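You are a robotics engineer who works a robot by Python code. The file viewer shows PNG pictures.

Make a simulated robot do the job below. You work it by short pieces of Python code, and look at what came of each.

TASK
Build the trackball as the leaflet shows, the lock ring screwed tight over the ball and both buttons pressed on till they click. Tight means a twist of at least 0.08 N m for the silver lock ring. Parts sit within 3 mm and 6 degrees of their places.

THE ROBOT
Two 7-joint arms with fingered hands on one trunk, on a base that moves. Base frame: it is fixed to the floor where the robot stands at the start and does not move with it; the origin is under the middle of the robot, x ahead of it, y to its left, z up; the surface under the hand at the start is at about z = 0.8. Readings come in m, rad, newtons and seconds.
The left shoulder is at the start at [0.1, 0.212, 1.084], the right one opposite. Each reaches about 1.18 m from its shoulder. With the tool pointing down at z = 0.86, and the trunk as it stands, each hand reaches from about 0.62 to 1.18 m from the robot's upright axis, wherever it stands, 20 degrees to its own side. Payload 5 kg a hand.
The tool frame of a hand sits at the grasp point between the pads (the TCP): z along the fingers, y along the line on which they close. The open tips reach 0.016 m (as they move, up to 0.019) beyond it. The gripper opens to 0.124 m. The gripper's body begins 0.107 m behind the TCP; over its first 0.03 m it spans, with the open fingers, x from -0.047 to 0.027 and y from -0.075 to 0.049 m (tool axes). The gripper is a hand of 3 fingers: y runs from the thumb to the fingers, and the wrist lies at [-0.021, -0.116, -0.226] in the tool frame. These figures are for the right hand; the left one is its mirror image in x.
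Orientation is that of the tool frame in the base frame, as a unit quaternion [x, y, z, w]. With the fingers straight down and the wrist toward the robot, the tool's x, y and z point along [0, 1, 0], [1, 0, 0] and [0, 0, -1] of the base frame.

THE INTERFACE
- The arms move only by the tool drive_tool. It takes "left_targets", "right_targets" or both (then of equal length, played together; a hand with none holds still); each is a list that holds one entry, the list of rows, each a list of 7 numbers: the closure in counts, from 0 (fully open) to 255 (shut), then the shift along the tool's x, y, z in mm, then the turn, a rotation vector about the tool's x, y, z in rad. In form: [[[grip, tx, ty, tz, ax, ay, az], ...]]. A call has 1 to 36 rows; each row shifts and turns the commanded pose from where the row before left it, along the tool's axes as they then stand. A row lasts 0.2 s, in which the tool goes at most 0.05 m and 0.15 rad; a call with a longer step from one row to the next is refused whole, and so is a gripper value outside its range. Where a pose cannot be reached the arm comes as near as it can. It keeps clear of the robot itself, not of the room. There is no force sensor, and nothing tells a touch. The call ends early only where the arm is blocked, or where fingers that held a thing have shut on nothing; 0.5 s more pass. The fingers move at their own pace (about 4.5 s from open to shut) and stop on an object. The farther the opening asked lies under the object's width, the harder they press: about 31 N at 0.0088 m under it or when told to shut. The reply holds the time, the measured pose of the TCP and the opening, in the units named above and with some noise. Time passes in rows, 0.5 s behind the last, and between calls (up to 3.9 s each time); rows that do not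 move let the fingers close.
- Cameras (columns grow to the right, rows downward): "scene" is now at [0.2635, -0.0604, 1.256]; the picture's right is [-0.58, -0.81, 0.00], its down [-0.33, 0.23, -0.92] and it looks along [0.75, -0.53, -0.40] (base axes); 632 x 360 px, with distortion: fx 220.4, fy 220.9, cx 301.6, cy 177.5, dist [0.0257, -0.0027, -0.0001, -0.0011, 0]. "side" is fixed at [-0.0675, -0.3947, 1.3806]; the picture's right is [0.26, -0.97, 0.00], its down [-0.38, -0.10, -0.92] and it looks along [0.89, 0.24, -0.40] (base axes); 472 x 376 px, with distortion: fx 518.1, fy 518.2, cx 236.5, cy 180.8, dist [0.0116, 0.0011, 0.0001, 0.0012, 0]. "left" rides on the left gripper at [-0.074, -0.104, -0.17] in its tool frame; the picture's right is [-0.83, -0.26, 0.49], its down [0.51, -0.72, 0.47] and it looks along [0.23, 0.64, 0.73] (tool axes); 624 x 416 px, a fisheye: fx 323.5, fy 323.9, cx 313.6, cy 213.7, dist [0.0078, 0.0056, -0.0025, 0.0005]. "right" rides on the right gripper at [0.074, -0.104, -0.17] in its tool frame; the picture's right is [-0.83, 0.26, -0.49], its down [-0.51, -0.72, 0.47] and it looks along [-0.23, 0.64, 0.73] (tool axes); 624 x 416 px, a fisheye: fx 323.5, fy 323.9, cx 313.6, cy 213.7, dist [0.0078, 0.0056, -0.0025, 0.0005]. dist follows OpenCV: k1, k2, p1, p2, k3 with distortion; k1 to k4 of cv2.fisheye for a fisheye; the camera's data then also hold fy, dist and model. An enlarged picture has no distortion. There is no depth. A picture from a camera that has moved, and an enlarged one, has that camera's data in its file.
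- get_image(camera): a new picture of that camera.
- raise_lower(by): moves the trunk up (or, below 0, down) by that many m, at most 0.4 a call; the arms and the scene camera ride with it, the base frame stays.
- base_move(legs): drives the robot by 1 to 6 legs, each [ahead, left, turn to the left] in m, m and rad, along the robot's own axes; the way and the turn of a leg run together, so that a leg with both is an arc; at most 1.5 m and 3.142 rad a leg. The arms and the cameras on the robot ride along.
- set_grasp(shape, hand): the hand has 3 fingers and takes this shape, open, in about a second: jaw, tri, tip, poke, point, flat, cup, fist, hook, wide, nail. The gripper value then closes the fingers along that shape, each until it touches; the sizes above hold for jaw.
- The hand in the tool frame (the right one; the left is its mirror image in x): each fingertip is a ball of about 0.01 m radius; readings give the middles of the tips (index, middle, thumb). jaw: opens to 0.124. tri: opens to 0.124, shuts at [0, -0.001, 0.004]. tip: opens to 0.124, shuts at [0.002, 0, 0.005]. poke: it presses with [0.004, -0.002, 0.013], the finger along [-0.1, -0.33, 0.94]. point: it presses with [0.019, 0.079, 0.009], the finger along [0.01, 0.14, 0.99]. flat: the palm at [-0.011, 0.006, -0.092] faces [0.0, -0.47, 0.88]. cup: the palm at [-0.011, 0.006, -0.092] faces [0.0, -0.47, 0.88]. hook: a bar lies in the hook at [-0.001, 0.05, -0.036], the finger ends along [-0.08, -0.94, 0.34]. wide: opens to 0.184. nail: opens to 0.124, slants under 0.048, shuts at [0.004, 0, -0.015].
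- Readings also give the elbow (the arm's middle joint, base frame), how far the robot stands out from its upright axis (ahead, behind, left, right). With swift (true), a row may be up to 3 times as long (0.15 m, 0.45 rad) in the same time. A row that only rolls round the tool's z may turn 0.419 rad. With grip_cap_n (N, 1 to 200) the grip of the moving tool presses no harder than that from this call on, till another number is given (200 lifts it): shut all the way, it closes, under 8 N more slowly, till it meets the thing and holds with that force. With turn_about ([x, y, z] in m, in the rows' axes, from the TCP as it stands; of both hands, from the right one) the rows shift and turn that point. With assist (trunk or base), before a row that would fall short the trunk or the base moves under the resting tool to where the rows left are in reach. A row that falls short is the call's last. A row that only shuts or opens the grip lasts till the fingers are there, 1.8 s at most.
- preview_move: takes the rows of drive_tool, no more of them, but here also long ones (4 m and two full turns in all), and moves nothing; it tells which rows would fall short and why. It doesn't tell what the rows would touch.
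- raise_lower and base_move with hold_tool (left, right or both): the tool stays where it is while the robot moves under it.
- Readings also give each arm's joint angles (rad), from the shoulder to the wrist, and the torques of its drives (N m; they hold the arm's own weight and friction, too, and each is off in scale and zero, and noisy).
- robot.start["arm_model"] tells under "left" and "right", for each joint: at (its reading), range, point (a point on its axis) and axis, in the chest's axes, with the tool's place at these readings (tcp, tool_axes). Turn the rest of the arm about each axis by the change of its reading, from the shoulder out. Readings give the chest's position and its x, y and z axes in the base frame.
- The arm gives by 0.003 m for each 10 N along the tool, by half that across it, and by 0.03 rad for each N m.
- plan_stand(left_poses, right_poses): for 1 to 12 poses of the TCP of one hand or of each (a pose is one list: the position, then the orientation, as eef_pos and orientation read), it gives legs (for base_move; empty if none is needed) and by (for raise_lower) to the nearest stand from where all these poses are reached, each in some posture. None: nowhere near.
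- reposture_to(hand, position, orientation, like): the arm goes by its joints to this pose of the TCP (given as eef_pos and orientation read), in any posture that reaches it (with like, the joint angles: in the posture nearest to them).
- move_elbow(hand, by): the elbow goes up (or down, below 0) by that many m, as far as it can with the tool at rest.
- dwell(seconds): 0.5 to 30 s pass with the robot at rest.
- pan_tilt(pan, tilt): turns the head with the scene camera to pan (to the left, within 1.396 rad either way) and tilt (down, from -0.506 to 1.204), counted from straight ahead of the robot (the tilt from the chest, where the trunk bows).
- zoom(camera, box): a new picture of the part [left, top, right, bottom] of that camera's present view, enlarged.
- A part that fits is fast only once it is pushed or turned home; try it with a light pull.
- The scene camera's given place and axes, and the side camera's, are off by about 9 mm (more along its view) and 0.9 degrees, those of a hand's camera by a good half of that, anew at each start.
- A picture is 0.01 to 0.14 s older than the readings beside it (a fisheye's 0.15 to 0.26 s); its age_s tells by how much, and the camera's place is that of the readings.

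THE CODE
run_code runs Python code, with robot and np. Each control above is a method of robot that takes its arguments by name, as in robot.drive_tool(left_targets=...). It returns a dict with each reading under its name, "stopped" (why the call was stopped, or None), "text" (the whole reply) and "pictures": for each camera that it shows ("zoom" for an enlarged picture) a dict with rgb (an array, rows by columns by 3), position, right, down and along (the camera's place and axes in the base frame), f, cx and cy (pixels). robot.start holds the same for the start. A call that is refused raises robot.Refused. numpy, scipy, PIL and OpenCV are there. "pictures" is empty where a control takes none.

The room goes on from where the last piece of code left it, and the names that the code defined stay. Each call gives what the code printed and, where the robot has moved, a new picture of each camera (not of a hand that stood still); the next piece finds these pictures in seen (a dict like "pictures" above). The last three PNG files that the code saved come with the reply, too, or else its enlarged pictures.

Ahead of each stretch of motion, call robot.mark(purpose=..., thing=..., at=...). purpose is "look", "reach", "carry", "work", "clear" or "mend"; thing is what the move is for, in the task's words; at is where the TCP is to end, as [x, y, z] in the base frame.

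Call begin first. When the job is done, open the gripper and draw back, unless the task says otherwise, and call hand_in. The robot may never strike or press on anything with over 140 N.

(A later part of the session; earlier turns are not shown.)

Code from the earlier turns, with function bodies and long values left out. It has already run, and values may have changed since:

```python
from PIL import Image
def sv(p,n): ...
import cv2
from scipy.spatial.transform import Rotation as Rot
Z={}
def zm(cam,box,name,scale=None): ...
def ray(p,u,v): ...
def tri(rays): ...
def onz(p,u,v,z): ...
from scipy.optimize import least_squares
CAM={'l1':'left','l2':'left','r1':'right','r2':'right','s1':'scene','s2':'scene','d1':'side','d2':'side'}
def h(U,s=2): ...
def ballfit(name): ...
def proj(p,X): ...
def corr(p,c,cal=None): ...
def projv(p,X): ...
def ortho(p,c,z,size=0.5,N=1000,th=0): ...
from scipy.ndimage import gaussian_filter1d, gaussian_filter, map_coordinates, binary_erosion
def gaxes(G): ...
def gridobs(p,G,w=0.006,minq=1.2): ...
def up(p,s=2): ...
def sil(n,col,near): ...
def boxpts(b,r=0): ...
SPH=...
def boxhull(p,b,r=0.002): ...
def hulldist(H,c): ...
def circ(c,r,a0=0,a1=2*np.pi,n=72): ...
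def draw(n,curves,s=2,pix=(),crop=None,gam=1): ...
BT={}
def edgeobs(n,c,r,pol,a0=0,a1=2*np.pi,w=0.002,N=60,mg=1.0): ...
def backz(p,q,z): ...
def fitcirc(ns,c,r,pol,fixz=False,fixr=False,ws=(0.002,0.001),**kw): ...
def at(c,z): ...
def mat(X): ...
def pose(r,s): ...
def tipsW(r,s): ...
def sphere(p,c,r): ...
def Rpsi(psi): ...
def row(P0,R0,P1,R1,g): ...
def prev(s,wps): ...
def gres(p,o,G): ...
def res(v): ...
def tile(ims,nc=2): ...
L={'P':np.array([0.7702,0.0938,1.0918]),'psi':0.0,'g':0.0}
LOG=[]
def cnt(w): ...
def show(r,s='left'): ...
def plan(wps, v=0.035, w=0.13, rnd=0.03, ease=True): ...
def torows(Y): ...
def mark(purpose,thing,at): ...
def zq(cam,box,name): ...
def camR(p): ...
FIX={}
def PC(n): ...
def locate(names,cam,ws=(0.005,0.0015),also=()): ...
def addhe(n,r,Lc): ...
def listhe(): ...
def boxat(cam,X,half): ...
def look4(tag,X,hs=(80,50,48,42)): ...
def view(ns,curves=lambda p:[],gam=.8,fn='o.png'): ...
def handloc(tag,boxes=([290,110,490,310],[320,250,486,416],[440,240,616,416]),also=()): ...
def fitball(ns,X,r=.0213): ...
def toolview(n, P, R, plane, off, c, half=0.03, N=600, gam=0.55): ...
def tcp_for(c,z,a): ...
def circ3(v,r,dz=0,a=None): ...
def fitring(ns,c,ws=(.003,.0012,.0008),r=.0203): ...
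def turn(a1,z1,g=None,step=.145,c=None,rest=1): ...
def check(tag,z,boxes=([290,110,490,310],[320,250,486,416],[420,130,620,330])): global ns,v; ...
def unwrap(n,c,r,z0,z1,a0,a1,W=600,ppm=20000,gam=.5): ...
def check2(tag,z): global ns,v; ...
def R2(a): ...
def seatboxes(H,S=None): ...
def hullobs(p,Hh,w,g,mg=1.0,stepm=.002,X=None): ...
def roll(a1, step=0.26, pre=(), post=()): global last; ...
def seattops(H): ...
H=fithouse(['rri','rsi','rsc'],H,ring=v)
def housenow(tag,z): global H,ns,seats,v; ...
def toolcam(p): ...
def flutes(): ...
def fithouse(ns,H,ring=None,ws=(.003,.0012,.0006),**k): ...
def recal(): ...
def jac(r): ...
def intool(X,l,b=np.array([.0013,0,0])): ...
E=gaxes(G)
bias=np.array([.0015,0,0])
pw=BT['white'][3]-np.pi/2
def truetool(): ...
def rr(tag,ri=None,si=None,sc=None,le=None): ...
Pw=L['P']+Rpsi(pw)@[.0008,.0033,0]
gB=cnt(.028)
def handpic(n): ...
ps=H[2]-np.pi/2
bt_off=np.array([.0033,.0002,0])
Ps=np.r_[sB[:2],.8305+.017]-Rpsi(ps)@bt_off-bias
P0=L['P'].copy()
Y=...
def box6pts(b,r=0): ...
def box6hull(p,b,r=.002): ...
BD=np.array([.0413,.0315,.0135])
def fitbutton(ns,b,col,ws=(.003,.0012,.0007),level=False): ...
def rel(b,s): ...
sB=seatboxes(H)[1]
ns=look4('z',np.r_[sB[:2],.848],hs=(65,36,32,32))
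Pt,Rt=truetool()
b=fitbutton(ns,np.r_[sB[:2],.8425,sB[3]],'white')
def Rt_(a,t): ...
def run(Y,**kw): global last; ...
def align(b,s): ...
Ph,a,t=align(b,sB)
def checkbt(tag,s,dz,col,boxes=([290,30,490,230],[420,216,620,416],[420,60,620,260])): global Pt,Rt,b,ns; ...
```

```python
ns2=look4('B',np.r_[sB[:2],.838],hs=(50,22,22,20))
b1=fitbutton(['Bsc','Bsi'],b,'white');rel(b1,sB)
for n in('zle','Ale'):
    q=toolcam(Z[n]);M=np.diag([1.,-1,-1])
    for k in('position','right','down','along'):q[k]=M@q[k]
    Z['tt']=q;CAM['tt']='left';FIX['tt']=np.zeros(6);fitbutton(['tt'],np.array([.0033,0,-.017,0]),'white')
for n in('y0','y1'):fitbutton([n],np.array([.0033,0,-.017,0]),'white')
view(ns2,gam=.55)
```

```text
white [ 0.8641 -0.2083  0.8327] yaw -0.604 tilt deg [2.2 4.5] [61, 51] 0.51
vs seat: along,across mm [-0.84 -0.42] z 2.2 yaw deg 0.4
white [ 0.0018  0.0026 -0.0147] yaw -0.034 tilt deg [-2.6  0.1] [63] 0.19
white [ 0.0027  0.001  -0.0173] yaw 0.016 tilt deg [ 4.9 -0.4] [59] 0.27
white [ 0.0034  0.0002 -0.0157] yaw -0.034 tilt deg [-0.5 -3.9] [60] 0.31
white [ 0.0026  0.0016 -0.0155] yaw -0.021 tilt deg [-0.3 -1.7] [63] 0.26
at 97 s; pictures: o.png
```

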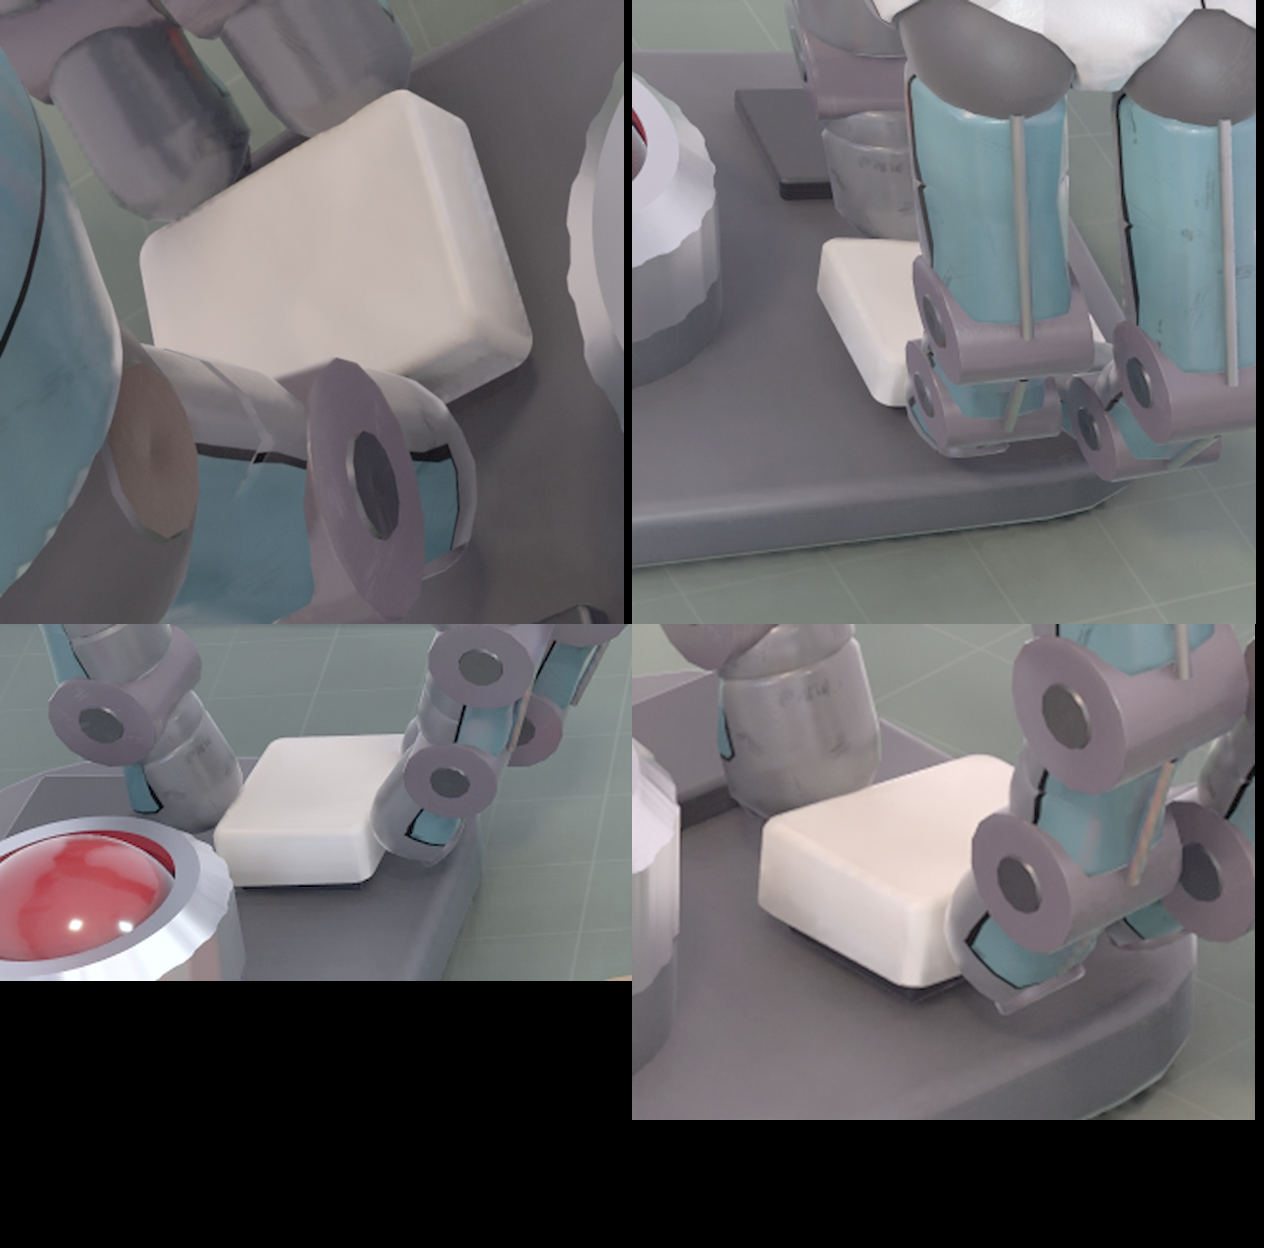

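```python
Pc_=Ph+np.r_[R2(sB[3])@[.0002,.0003],0]
mark('carry','white button',Pc_+[0,0,.001])
Y=[np.r_[Pc_+[0,0,.001],a,gB,t],np.r_[Pc_+[0,0,.001],a,cnt(.038),t],np.r_[Pc_+[0,0,.006],a,cnt(.038),t*.8],np.r_[Pc_+[0,0,.016],a-.02,cnt(.038),t*.4],np.r_[Pc_+[0,0,.022],a-.04,cnt(.038),0]]
r=run(Y)
checkbt('C',sB,.002,'white')
```

```text
5 rows
t 99.7 stop None P [ 0.8634 -0.206   0.8708] err mm [1.7 2.3 1.6] psi -2.1821 cmd -2.1774 tilt [0.0025 0.0013] w 0.0356
   tips [[-0.0088, 0.0281, 0.0052], [0.0159, 0.0287, 0.0048], [0.0002, -0.0297, 0.0033]] q [2.185, -0.157, -1.438, 0.464, 2.086, -1.602, -1.539] tq [51.04, -0.09, 7.13, 0.95, 1.36, -0.11, 0.0] elbow [0.566, 0.1035, 1.0779] [-0.4259  0.1514] chest [0.0837, 0.0015, 1.0959] R [0.6378, -0.4994, 1.072]
right n 289 med 0.68 cam shift [-0.2 -0.2  0. ] rot [ 0.1 -0.2 -0.1] shift at TCP [-0.1 -0.2  0.1]
scene n 278 med 0.73 cam shift [-0.1 -0.   0.1] rot [-0.   0.  -0.1] shift at TCP [-0.1 -0.1  0.1]
left n 206 med 0.71 cam shift [ 2.  -1.4 -1. ] rot [ 0.4 -1.1  1.5] shift at TCP [ 2.3 -1.3 -1.1]
true-cmd [ 1.1  1.  -0.5] rot [2.4 0.1 1.9]
white [ 0.8643 -0.2085  0.8319] yaw -0.615 tilt deg [ 1.2 -1.3] [72, 71, 73, 70] 0.64
vs seat: along,across mm [-0.57 -0.5 ] z 1.4 yaw deg -0.2
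at 100 s; pictures: scene, left, side, o.png
```

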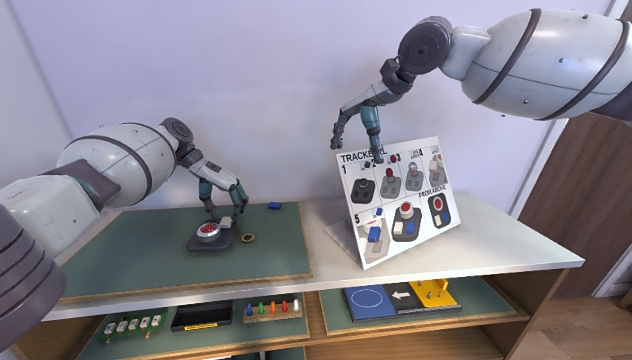

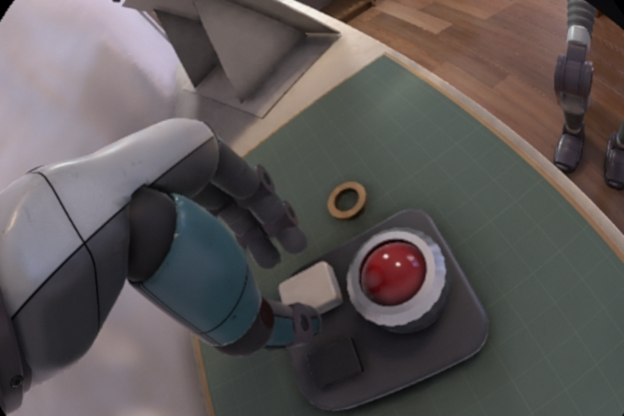

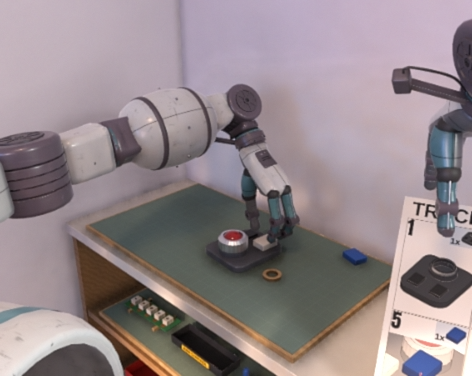

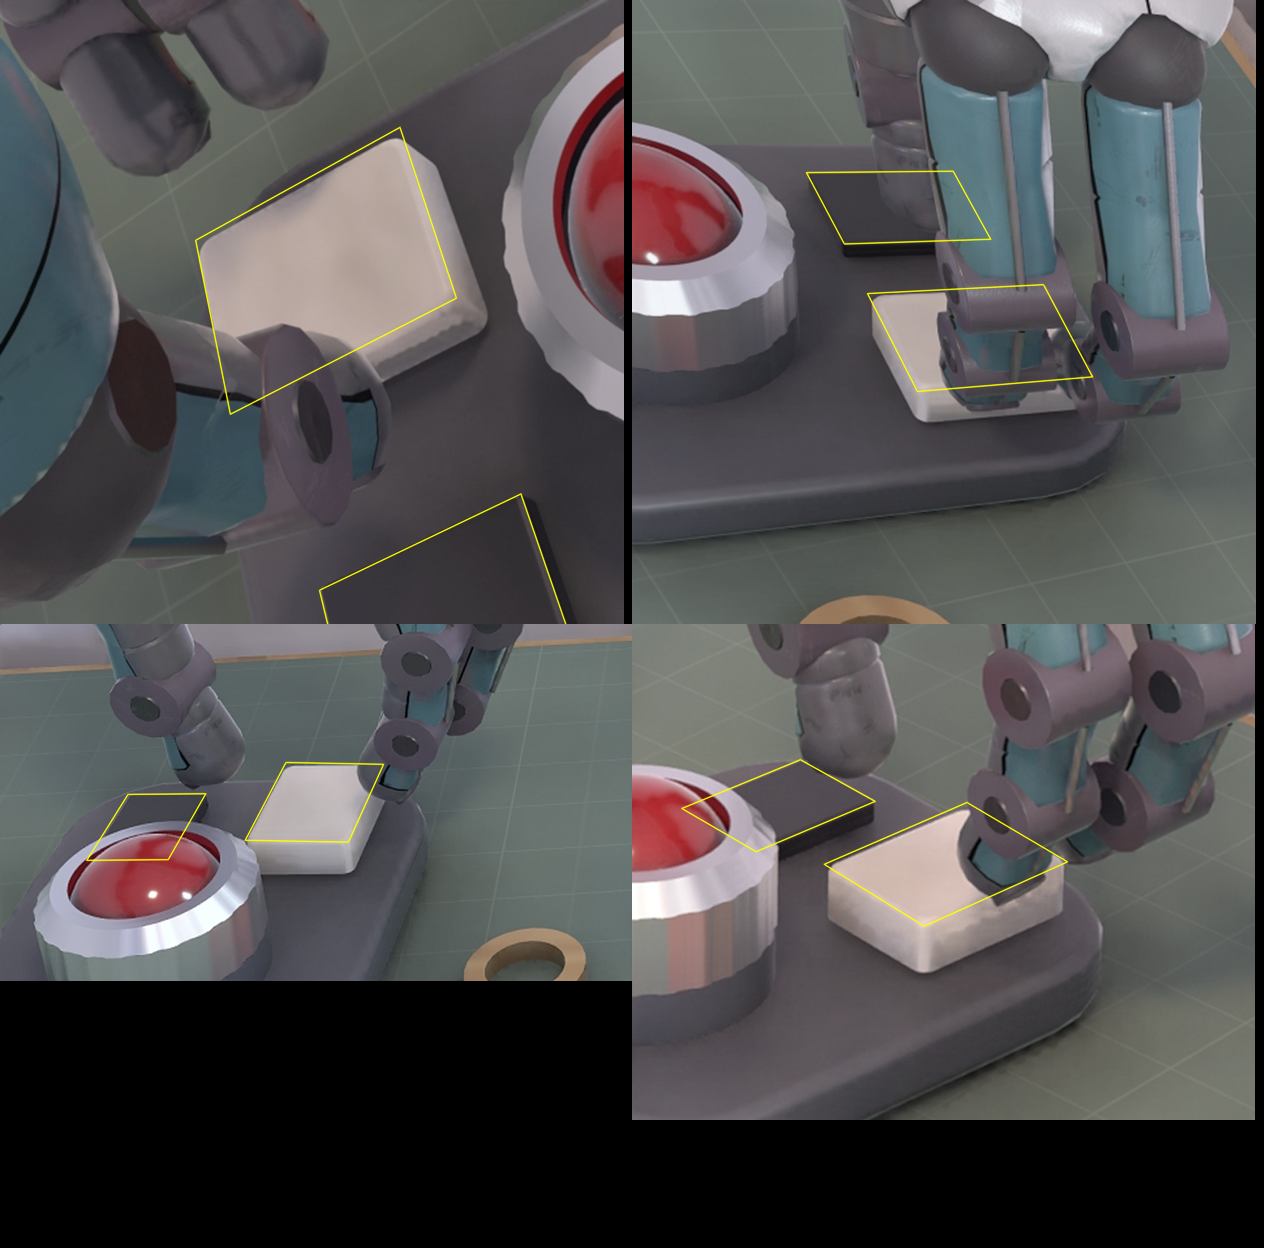

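```python
bW0=b.copy();zq('side',[244,226,284,258],'W0si');zq('scene',[203,209,247,234],'W0sc')
a=L['psi'];Pp=np.r_[b[:2],0]-Rpsi(a)@[.003,0,0]-[.0012,.0005,0];gS=250
mark('work','white button',Pp+[0,0,.8545])
Y=[np.r_[L['P'],a,gS]]+[np.r_[Pp[:2],z,a,gS] for z in(.866,.863,.8605,.8585,.8565,.8545,.8545,.8545)]
r=run(Y)
checkbt('D',sB,.001,'white')
zq('side',[244,226,284,258],'W1si');zq('scene',[203,209,247,234],'W1sc')
Image.fromarray(tile([draw(n,[box6pts(bW0)[:4]],s=1.32 if 'si' in n else 1,gam=.6) for n in('W0si','W1si','W0sc','W1sc')])).save('o2.png')
```

```text
9 rows
t 102.8 stop None P [ 0.8608 -0.2059  0.8591] err mm [0.2 1.4 4.6] psi -2.1801 cmd -2.1774 tilt [0.0044 0.0007] w 0.0021
   tips [[-0.0078, 0.0097, 0.0055], [0.0162, 0.0109, 0.0053], [0.0007, -0.0121, 0.0042]] q [2.171, -0.147, -1.435, 0.489, 2.073, -1.588, -1.532] tq [44.42, -0.96, 5.57, 0.83, 0.38, 0.06, -0.2] elbow [0.5655, 0.1066, 1.0737] [-0.4278  0.1538] chest [0.0821, 0.0006, 1.0965] R [0.6365, -0.4993, 1.0737]
right n 288 med 0.77 cam shift [ 1.2 -0.7 -0.5] rot [-0.1  1.7  1.6] shift at TCP [ 0.2 -0.2 -1. ]
scene n 277 med 0.76 cam shift [-0.   0.2  0. ] rot [-0.1 -0.1 -0. ] shift at TCP [-0.   0.1  0.1]
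left n 196 med 0.7 cam shift [2.  0.5 0.5] rot [-1.1  1.5 -0.2] shift at TCP [1.7 0.3 0.6]
true-cmd [-0.   0.6  5.3] rot [4.6 0.5 3.8]
white [ 0.8645 -0.2083  0.8309] yaw -0.619 tilt deg [-0.8 -0.3] [58, 55, 48, 56] 0.57
vs seat: along,across mm [-0.54 -0.19] z 0.4 yaw deg -0.5
at 103 s; pictures: scene, left, side, o.png, o2.png
```

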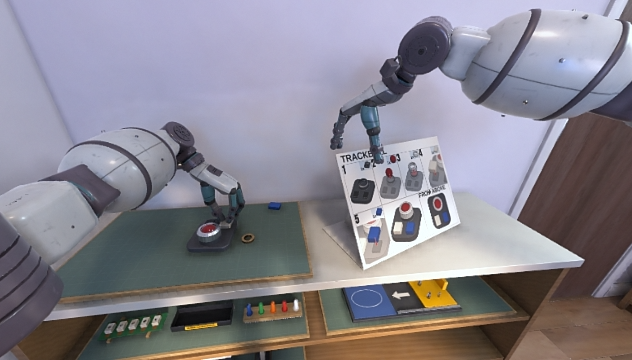

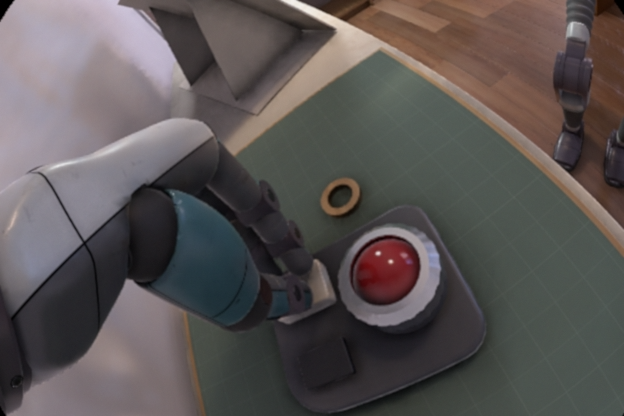

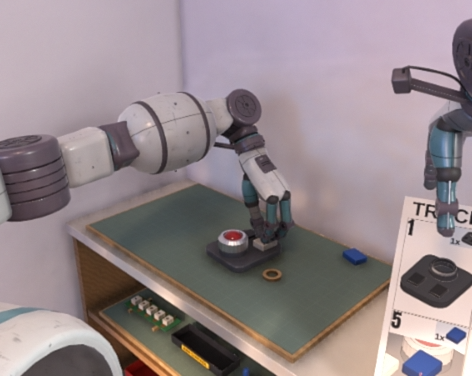

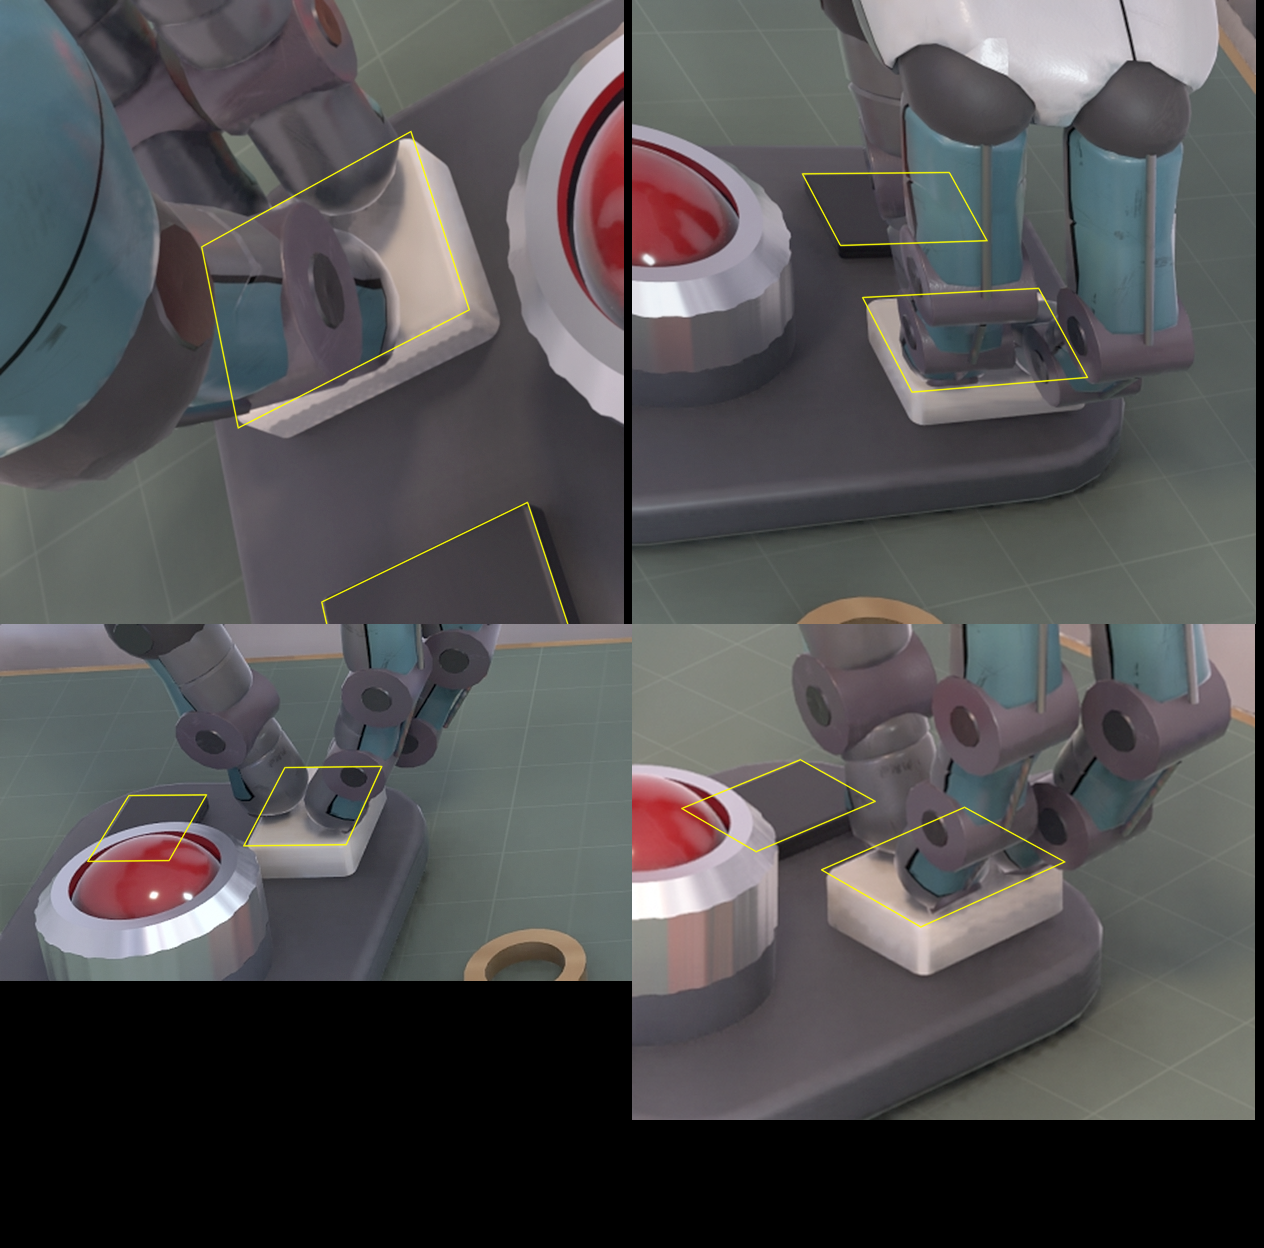

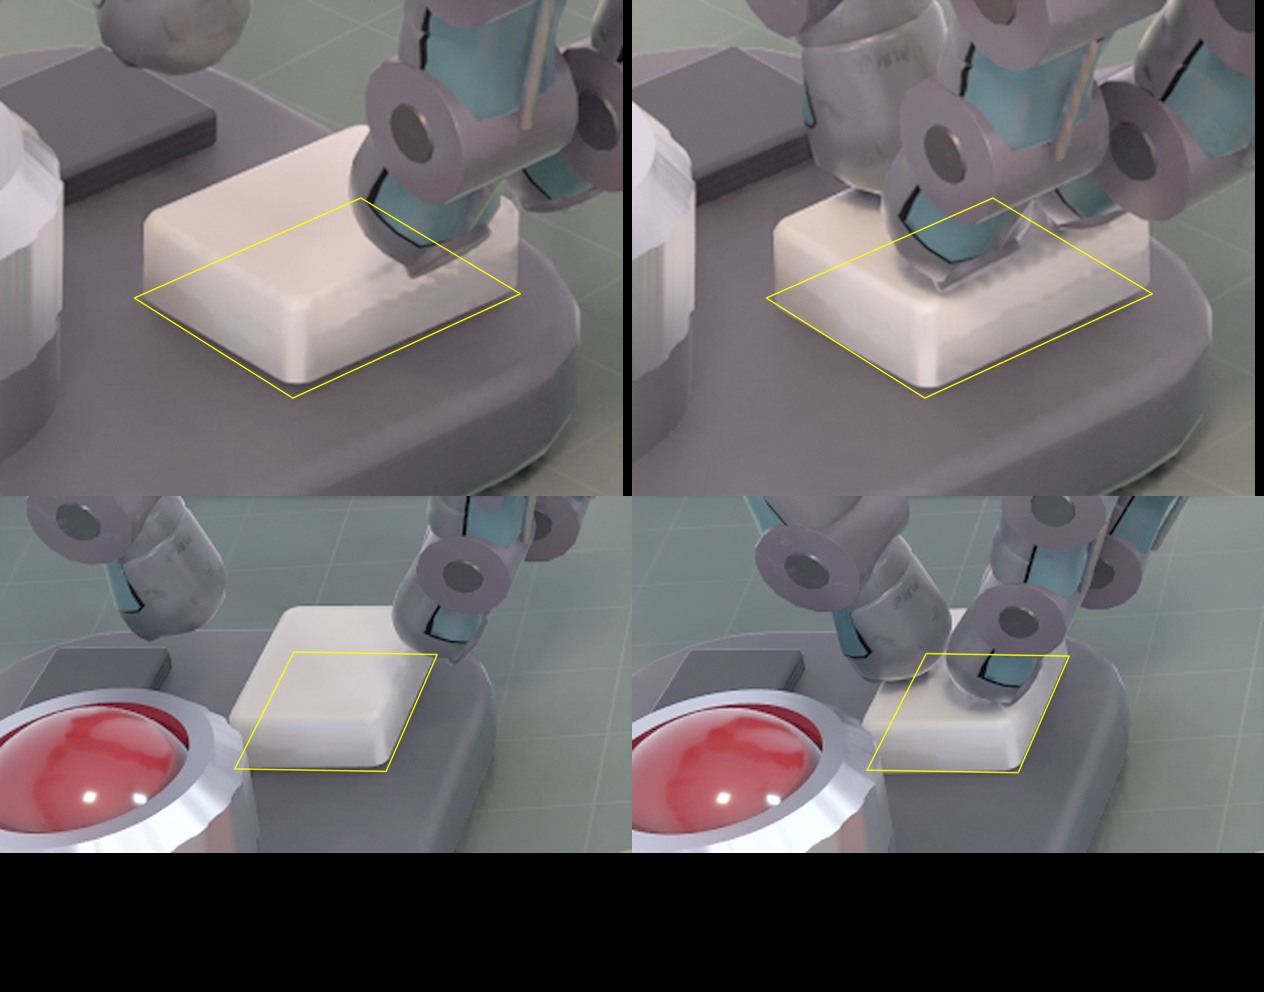

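```python
Pq=np.r_[b[:2],0]-Rpsi(a)@[.003,-.0003,0]-[.0008,.0005,0]
mark('work','white button',Pq+[0,0,.8505])
Y=[np.r_[Pp[:2],.8525,a,gS],np.r_[Pp[:2],.8512,a,gS],np.r_[Pp[:2],.851,a,gS],np.r_[Pp[:2],.857,a,gS],np.r_[Pp[:2],.863,a,gS],np.r_[Pq[:2],.866,a,gS-8],np.r_[Pq[:2],.866,a,cnt(.039)]]
Y+=[np.r_[Pq[:2],z,a,cnt(.039)] for z in(.862,.855,.850,.8475)]+[np.r_[Pq[:2],.8475,a,gB]]+[np.r_[Pq[:2],z,a,gB] for z in(.848,.8495,.8512,.8512)]
r=run(Y)
checkbt('E',sB,.002,'white')
zq('side',[244,226,284,258],'W2si');zq('scene',[203,209,247,234],'W2sc')
Image.fromarray(tile([draw(n,[box6pts(bW0)[:4],seattops(H)[0]],s=1.32 if 'si' in n else 1,gam=.6) for n in('W1si','W2si','W1sc','W2sc')])).save('o2.png')
```

```text
16 rows
t 107.8 stop None P [ 0.8632 -0.2067  0.8524] err mm [2.2 0.6 1.2] psi -2.1821 cmd -2.1774 tilt [ 0.0019 -0.0006] w 0.0289
   tips [[-0.0078, 0.0237, 0.0046], [0.0167, 0.0246, 0.0039], [-0.0004, -0.0226, 0.0025]] q [2.173, -0.143, -1.473, 0.49, 2.108, -1.574, -1.543] tq [51.49, -0.01, 7.71, 0.46, 1.43, -0.19, 0.09] elbow [0.5681, 0.1053, 1.0716] [-0.4249  0.154 ] chest [0.0828, 0.0008, 1.0943] R [0.6386, -0.499, 1.072]
right n 277 med 0.71 cam shift [0.2 0.9 1.3] rot [-0.4 -0.8 -1.2] shift at TCP [0.8 0.3 1.5]
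scene n 278 med 0.72 cam shift [-0.  -0.2 -0. ] rot [0.1 0.  0. ] shift at TCP [-0.  -0.1 -0.1]
left n 193 med 0.71 cam shift [ 1.7 -1.4  0.3] rot [-0.4 -1.2 -1.6] shift at TCP [ 1.7 -1.5  0.4]
true-cmd [0.1 0.9 0.4] rot [ 3.2 -0.3  5.4]
white [ 0.8633 -0.2086  0.8307] yaw -0.622 tilt deg [-0.2 -1.1] [67, 44, 67, 58] 0.67
vs seat: along,across mm [-1.28 -1.09] z 0.2 yaw deg -0.6
at 108 s; pictures: scene, left, side, o.png, o2.png
```

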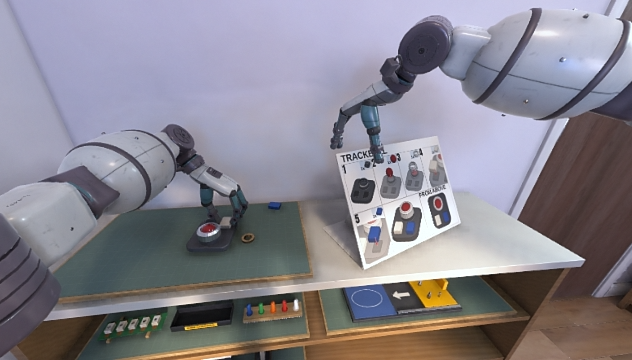

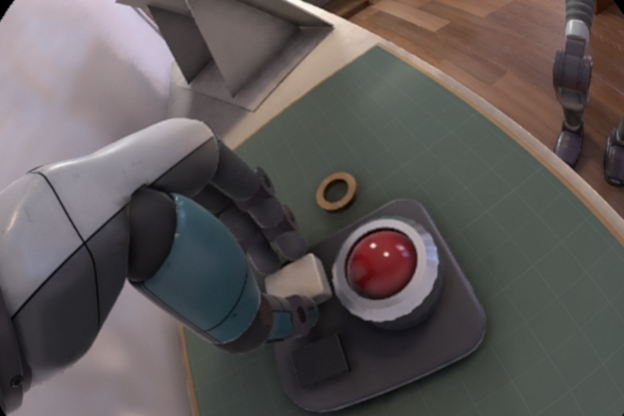

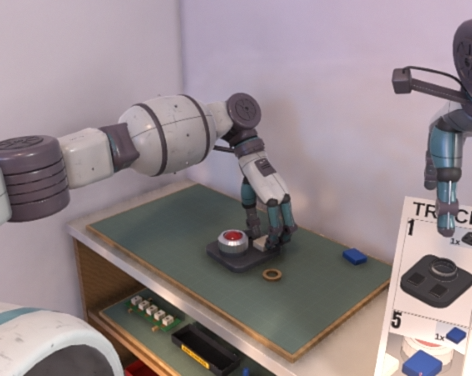

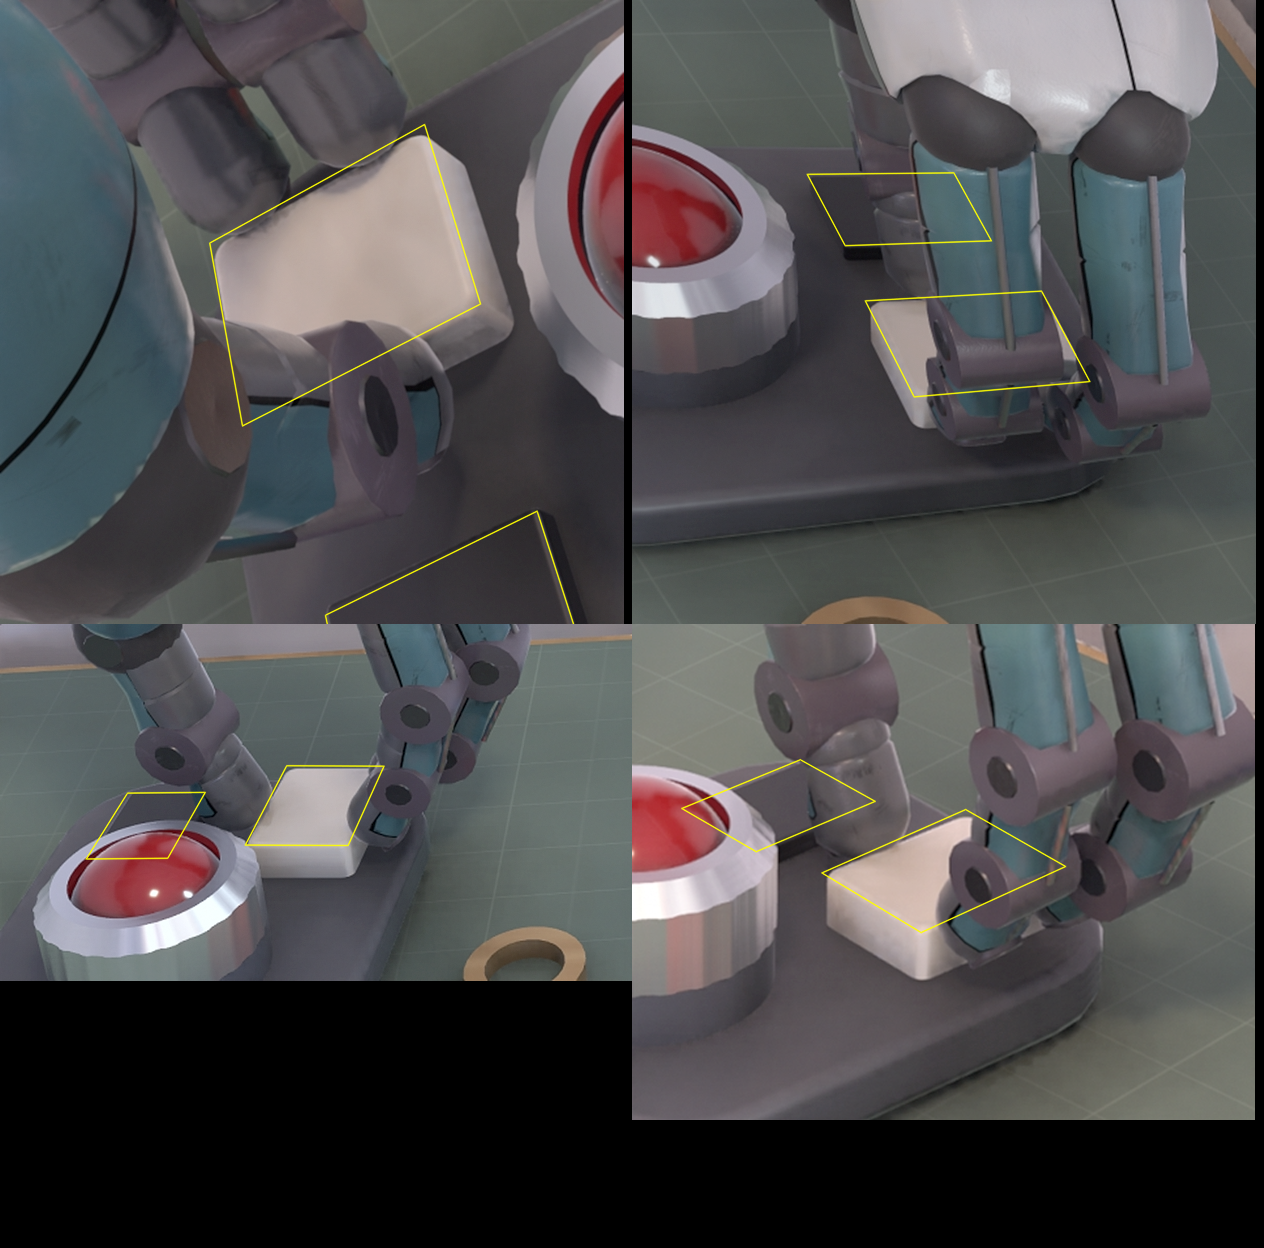

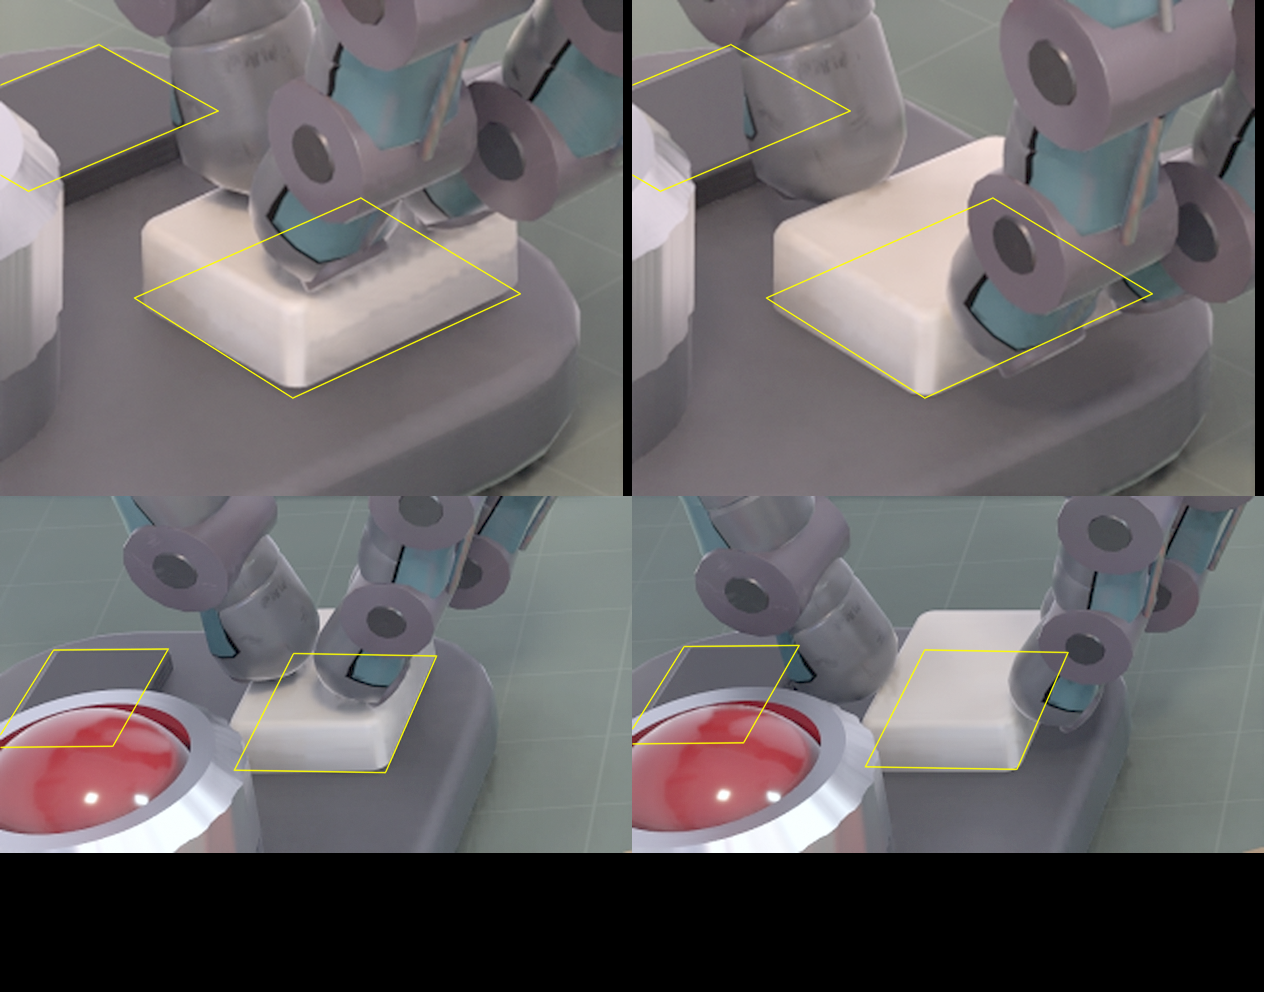

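```python
def fitz(ns,s,col,z0):
    z=z0
    for w in(.002,.0008):
        O=[]
        for n in ns:
            p=PC(n);im=gaussian_filter(p['rgb'].astype(float),(.5,.5,0));B=np.r_[s[:2],z,s[3],BD,0,0]
            g=-im.mean(2) if col=='white' else 100-150*np.clip((im[...,2]-im[...,0])/(im[...,2]+im[...,0]+20),.05,.3)
            o=hullobs(p,box6hull(p,B),w,g,mg=2,stepm=.001,X=B[:3])
            if len(o):O.append((p,o,p['f']/((B[:3]-p['position'])@p['along'])))
        z=least_squares(lambda u:np.concatenate([hulldist(box6hull(p,np.r_[s[:2],u,s[3],BD,0,0]),o)/ppm/.0003 for p,o,ppm in O]),[z],x_scale=.001,loss='soft_l1').x[0]
    return round(z,4)
for k,z0 in((0,.832),(1,.8315),(2,.830)):print(k,fitz(['W%dsi'%k],sB,'white',z0),fitz(['W%dsc'%k],sB,'white',z0))
print('on mat',fitz(['wsi'],BT['white'],'white',.813),fitz(['wsc'],BT['white'],'white',.813))
fitbutton(['wle','wri','wsc','wsi'],BT['white'],'white')
def faceview(n,s,off,N=620,gam=.5):
    # picture laid onto the upright plane 'off' m before the seat's middle
    R=np.array([np.r_[R2(s[3])@[0,-1],0],np.r_[R2(s[3])@[-1,0],0],[0,0,-1]]).T
    return toolview(n,np.r_[s[:2],.830],R,'xz',off,(0,-.006),half=.022,N=N,gam=gam)
Image.fromarray(tile([faceview('zsi',sB,.01745),faceview('W0si',sB,.02065),faceview('W1si',sB,.02065),faceview('W2si',sB,.02065)])).save('o.png')
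```

```text
0 0.8313 0.8311
1 0.8307 0.8301
2 0.8297 0.8295
on mat 0.8127 0.8126
white [ 1.0223 -0.1472  0.8122] yaw 0.468 tilt deg [-0.8 -0.8] [74, 85, 82, 69] 0.94
at 108 s; pictures: o.png
```

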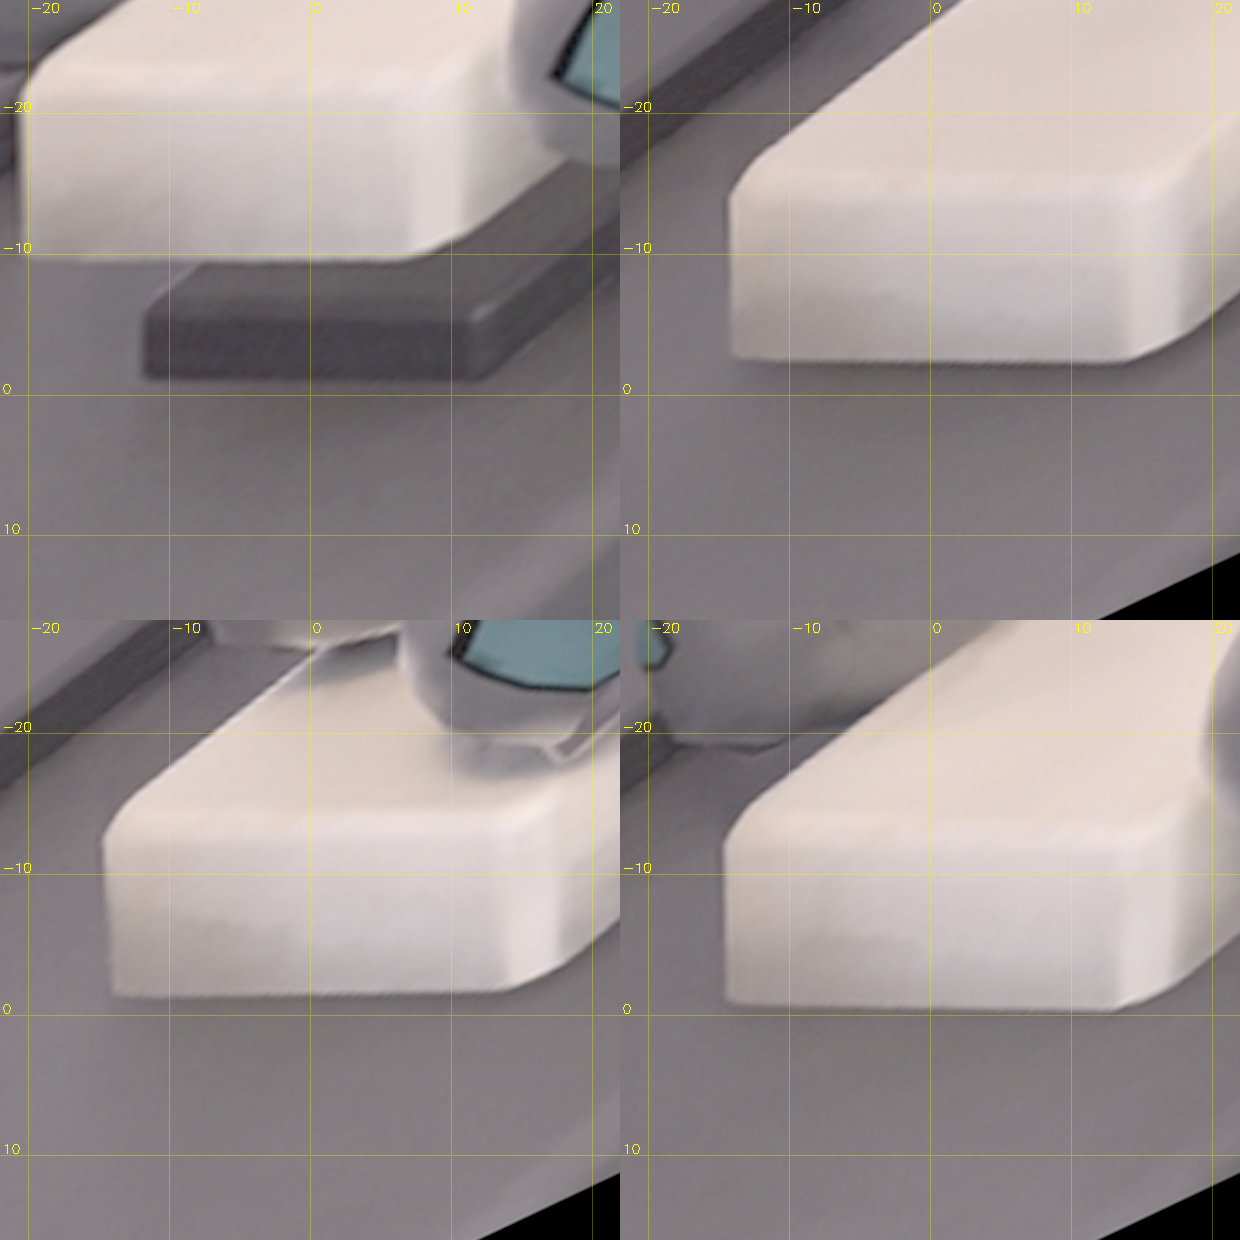

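```python
def topview(n,z,c=(.05,-.005),half=.05,N=620):
    R=np.array([np.r_[R2(H[2])@[1,0],0],np.r_[R2(H[2])@[0,-1],0],[0,0,-1]]).T
    return toolview(n,np.r_[H[:2],z],R,'xy',0,c,half=half,N=N,gam=.7)
for tg in 'CDE':
    for c in('le','ri'):
        n=tg+c
        u=fitcirc([n],np.r_[H[:2],.8663],.0203,1,fixz=True,fixr=True)
        B=np.r_[sB[:2],.831,sB[3],BD,0,0];p=PC(n);x=np.zeros(3)
        for w in(.002,.0008):
            mk=lambda x:B+np.r_[x[:2],0,x[2],np.zeros(5)]
            o=hullobs(p,box6hull(p,mk(x)),w,-gaussian_filter(p['rgb'].astype(float).mean(2),.5),mg=4,stepm=.001,X=B[:3])
            x=least_squares(lambda x:hulldist(box6hull(p,mk(x)),o),x,x_scale=[.001,.001,.03],loss='cauchy').x
        print('   ',n,'button',(R2(-H[2])@x[:2]*1000).round(2),np.degrees(x[2]).round(1),'ring',(R2(-H[2])@(u[:2]-H[:2])*1000).round(2))
Image.fromarray(tile([topview(n,.8309,c=(.06,.01),half=.04) for n in('Dle','Ele','Dri','Eri')])).save('o.png')
```

```text
[ 0.828  -0.1495  0.8663  0.0203] [18] 0.07
    Cle button [-0.4  -1.12] -0.3 ring [-0.    0.06]
[ 0.8293 -0.1493  0.8663  0.0203] [31] 0.11
    Cri button [0.49 0.87] -0.7 ring [0.89 0.95]
[ 0.828  -0.1495  0.8663  0.0203] [18] 0.06
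    Dle button [-0.77  0.05] -1.1 ring [-0.02  0.05]
[ 0.83   -0.1484  0.8663  0.0203] [29] 0.22
    Dri button [0.25 1.7 ] -0.0 ring [0.97 2.12]
[ 0.8277 -0.1495  0.8663  0.0203] [16] 0.03
    Ele button [-1.65 -0.17] -0.9 ring [-0.34 -0.08]
[ 0.8276 -0.1498  0.8663  0.0203] [31] 0.08
    Eri button [-1.4  -1.52] -2.4 ring [-0.18 -0.34]
at 108 s; pictures: o.png
```

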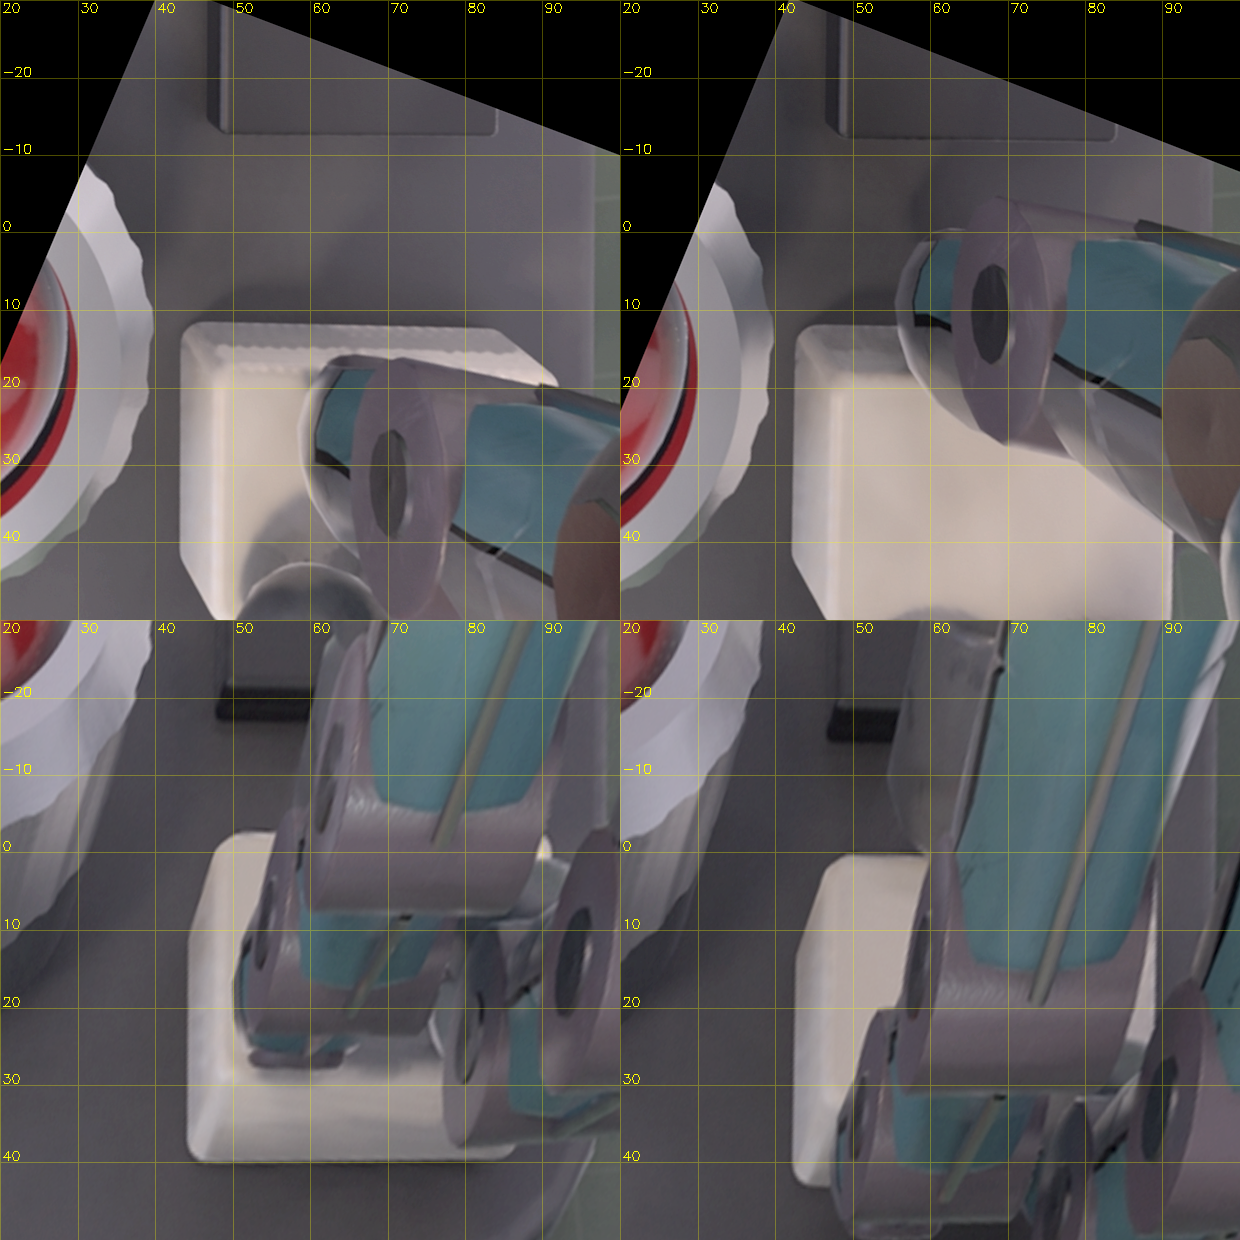

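```python
mark('work','white button',Pq+[0,0,.8505])
gP=cnt(.0268)
Y=[np.r_[Pq[:2],.8512,a,cnt(.036)]]+[np.r_[Pq[:2],z,a,cnt(.036)] for z in(.848,.8455)]+[np.r_[Pq[:2],.8455,a,gP]]+[np.r_[Pq[:2],z,a,gP] for z in(.8465,.848,.8495,.8505,.8505)]
r=run(Y)
checkbt('F',sB,.002,'white')
zq('side',[244,226,284,258],'W3si');zq('scene',[203,209,247,234],'W3sc')
Image.fromarray(tile([draw(n,[box6pts(bW0)[:4],seattops(H)[0]],s=1.32 if 'si' in n else 1,gam=.6) for n in('W2si','W3si','W2sc','W3sc')])).save('o2.png')
```

```text
9 rows
t 111.6 stop None P [ 0.8623 -0.2068  0.8511] err mm [1.3 0.5 0.6] psi -2.1821 cmd -2.1774 tilt [ 0.0019 -0.0006] w 0.0278
   tips [[-0.0076, 0.0245, 0.0055], [0.0167, 0.0246, 0.0039], [0.0002, -0.0241, 0.0044]] q [2.171, -0.147, -1.468, 0.483, 2.103, -1.576, -1.545] tq [53.39, -2.87, 8.82, 0.67, 1.86, -0.04, 0.03] elbow [0.5657, 0.1047, 1.0705] [-0.4267  0.1523] chest [0.0832, 0.0009, 1.0943] R [0.639, -0.4988, 1.0719]
right n 275 med 0.74 cam shift [ 0.1 -0.1 -0.1] rot [-0.   0.1 -0.1] shift at TCP [ 0.1 -0.1 -0.1]
scene n 277 med 0.74 cam shift [ 0.1  0.1 -0. ] rot [-0.1  0.1  0. ] shift at TCP [ 0.1  0.1 -0.1]
left n 193 med 0.73 cam shift [ 1.7 -0.1 -0.4] rot [ 0.4  1.6 -0.1] shift at TCP [ 1.4 -0.1 -0.5]
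true-cmd [1.3 1.1 0. ] rot [ 2.8 -0.3  4.3]
white [ 0.8648 -0.2087  0.8337] yaw -0.614 tilt deg [-1.6 -2.5] [59, 48, 63, 54] 0.75
vs seat: along,across mm [ 0.   -0.32] z 3.2 yaw deg -0.2
at 112 s; pictures: scene, side, o.png, o2.png
```

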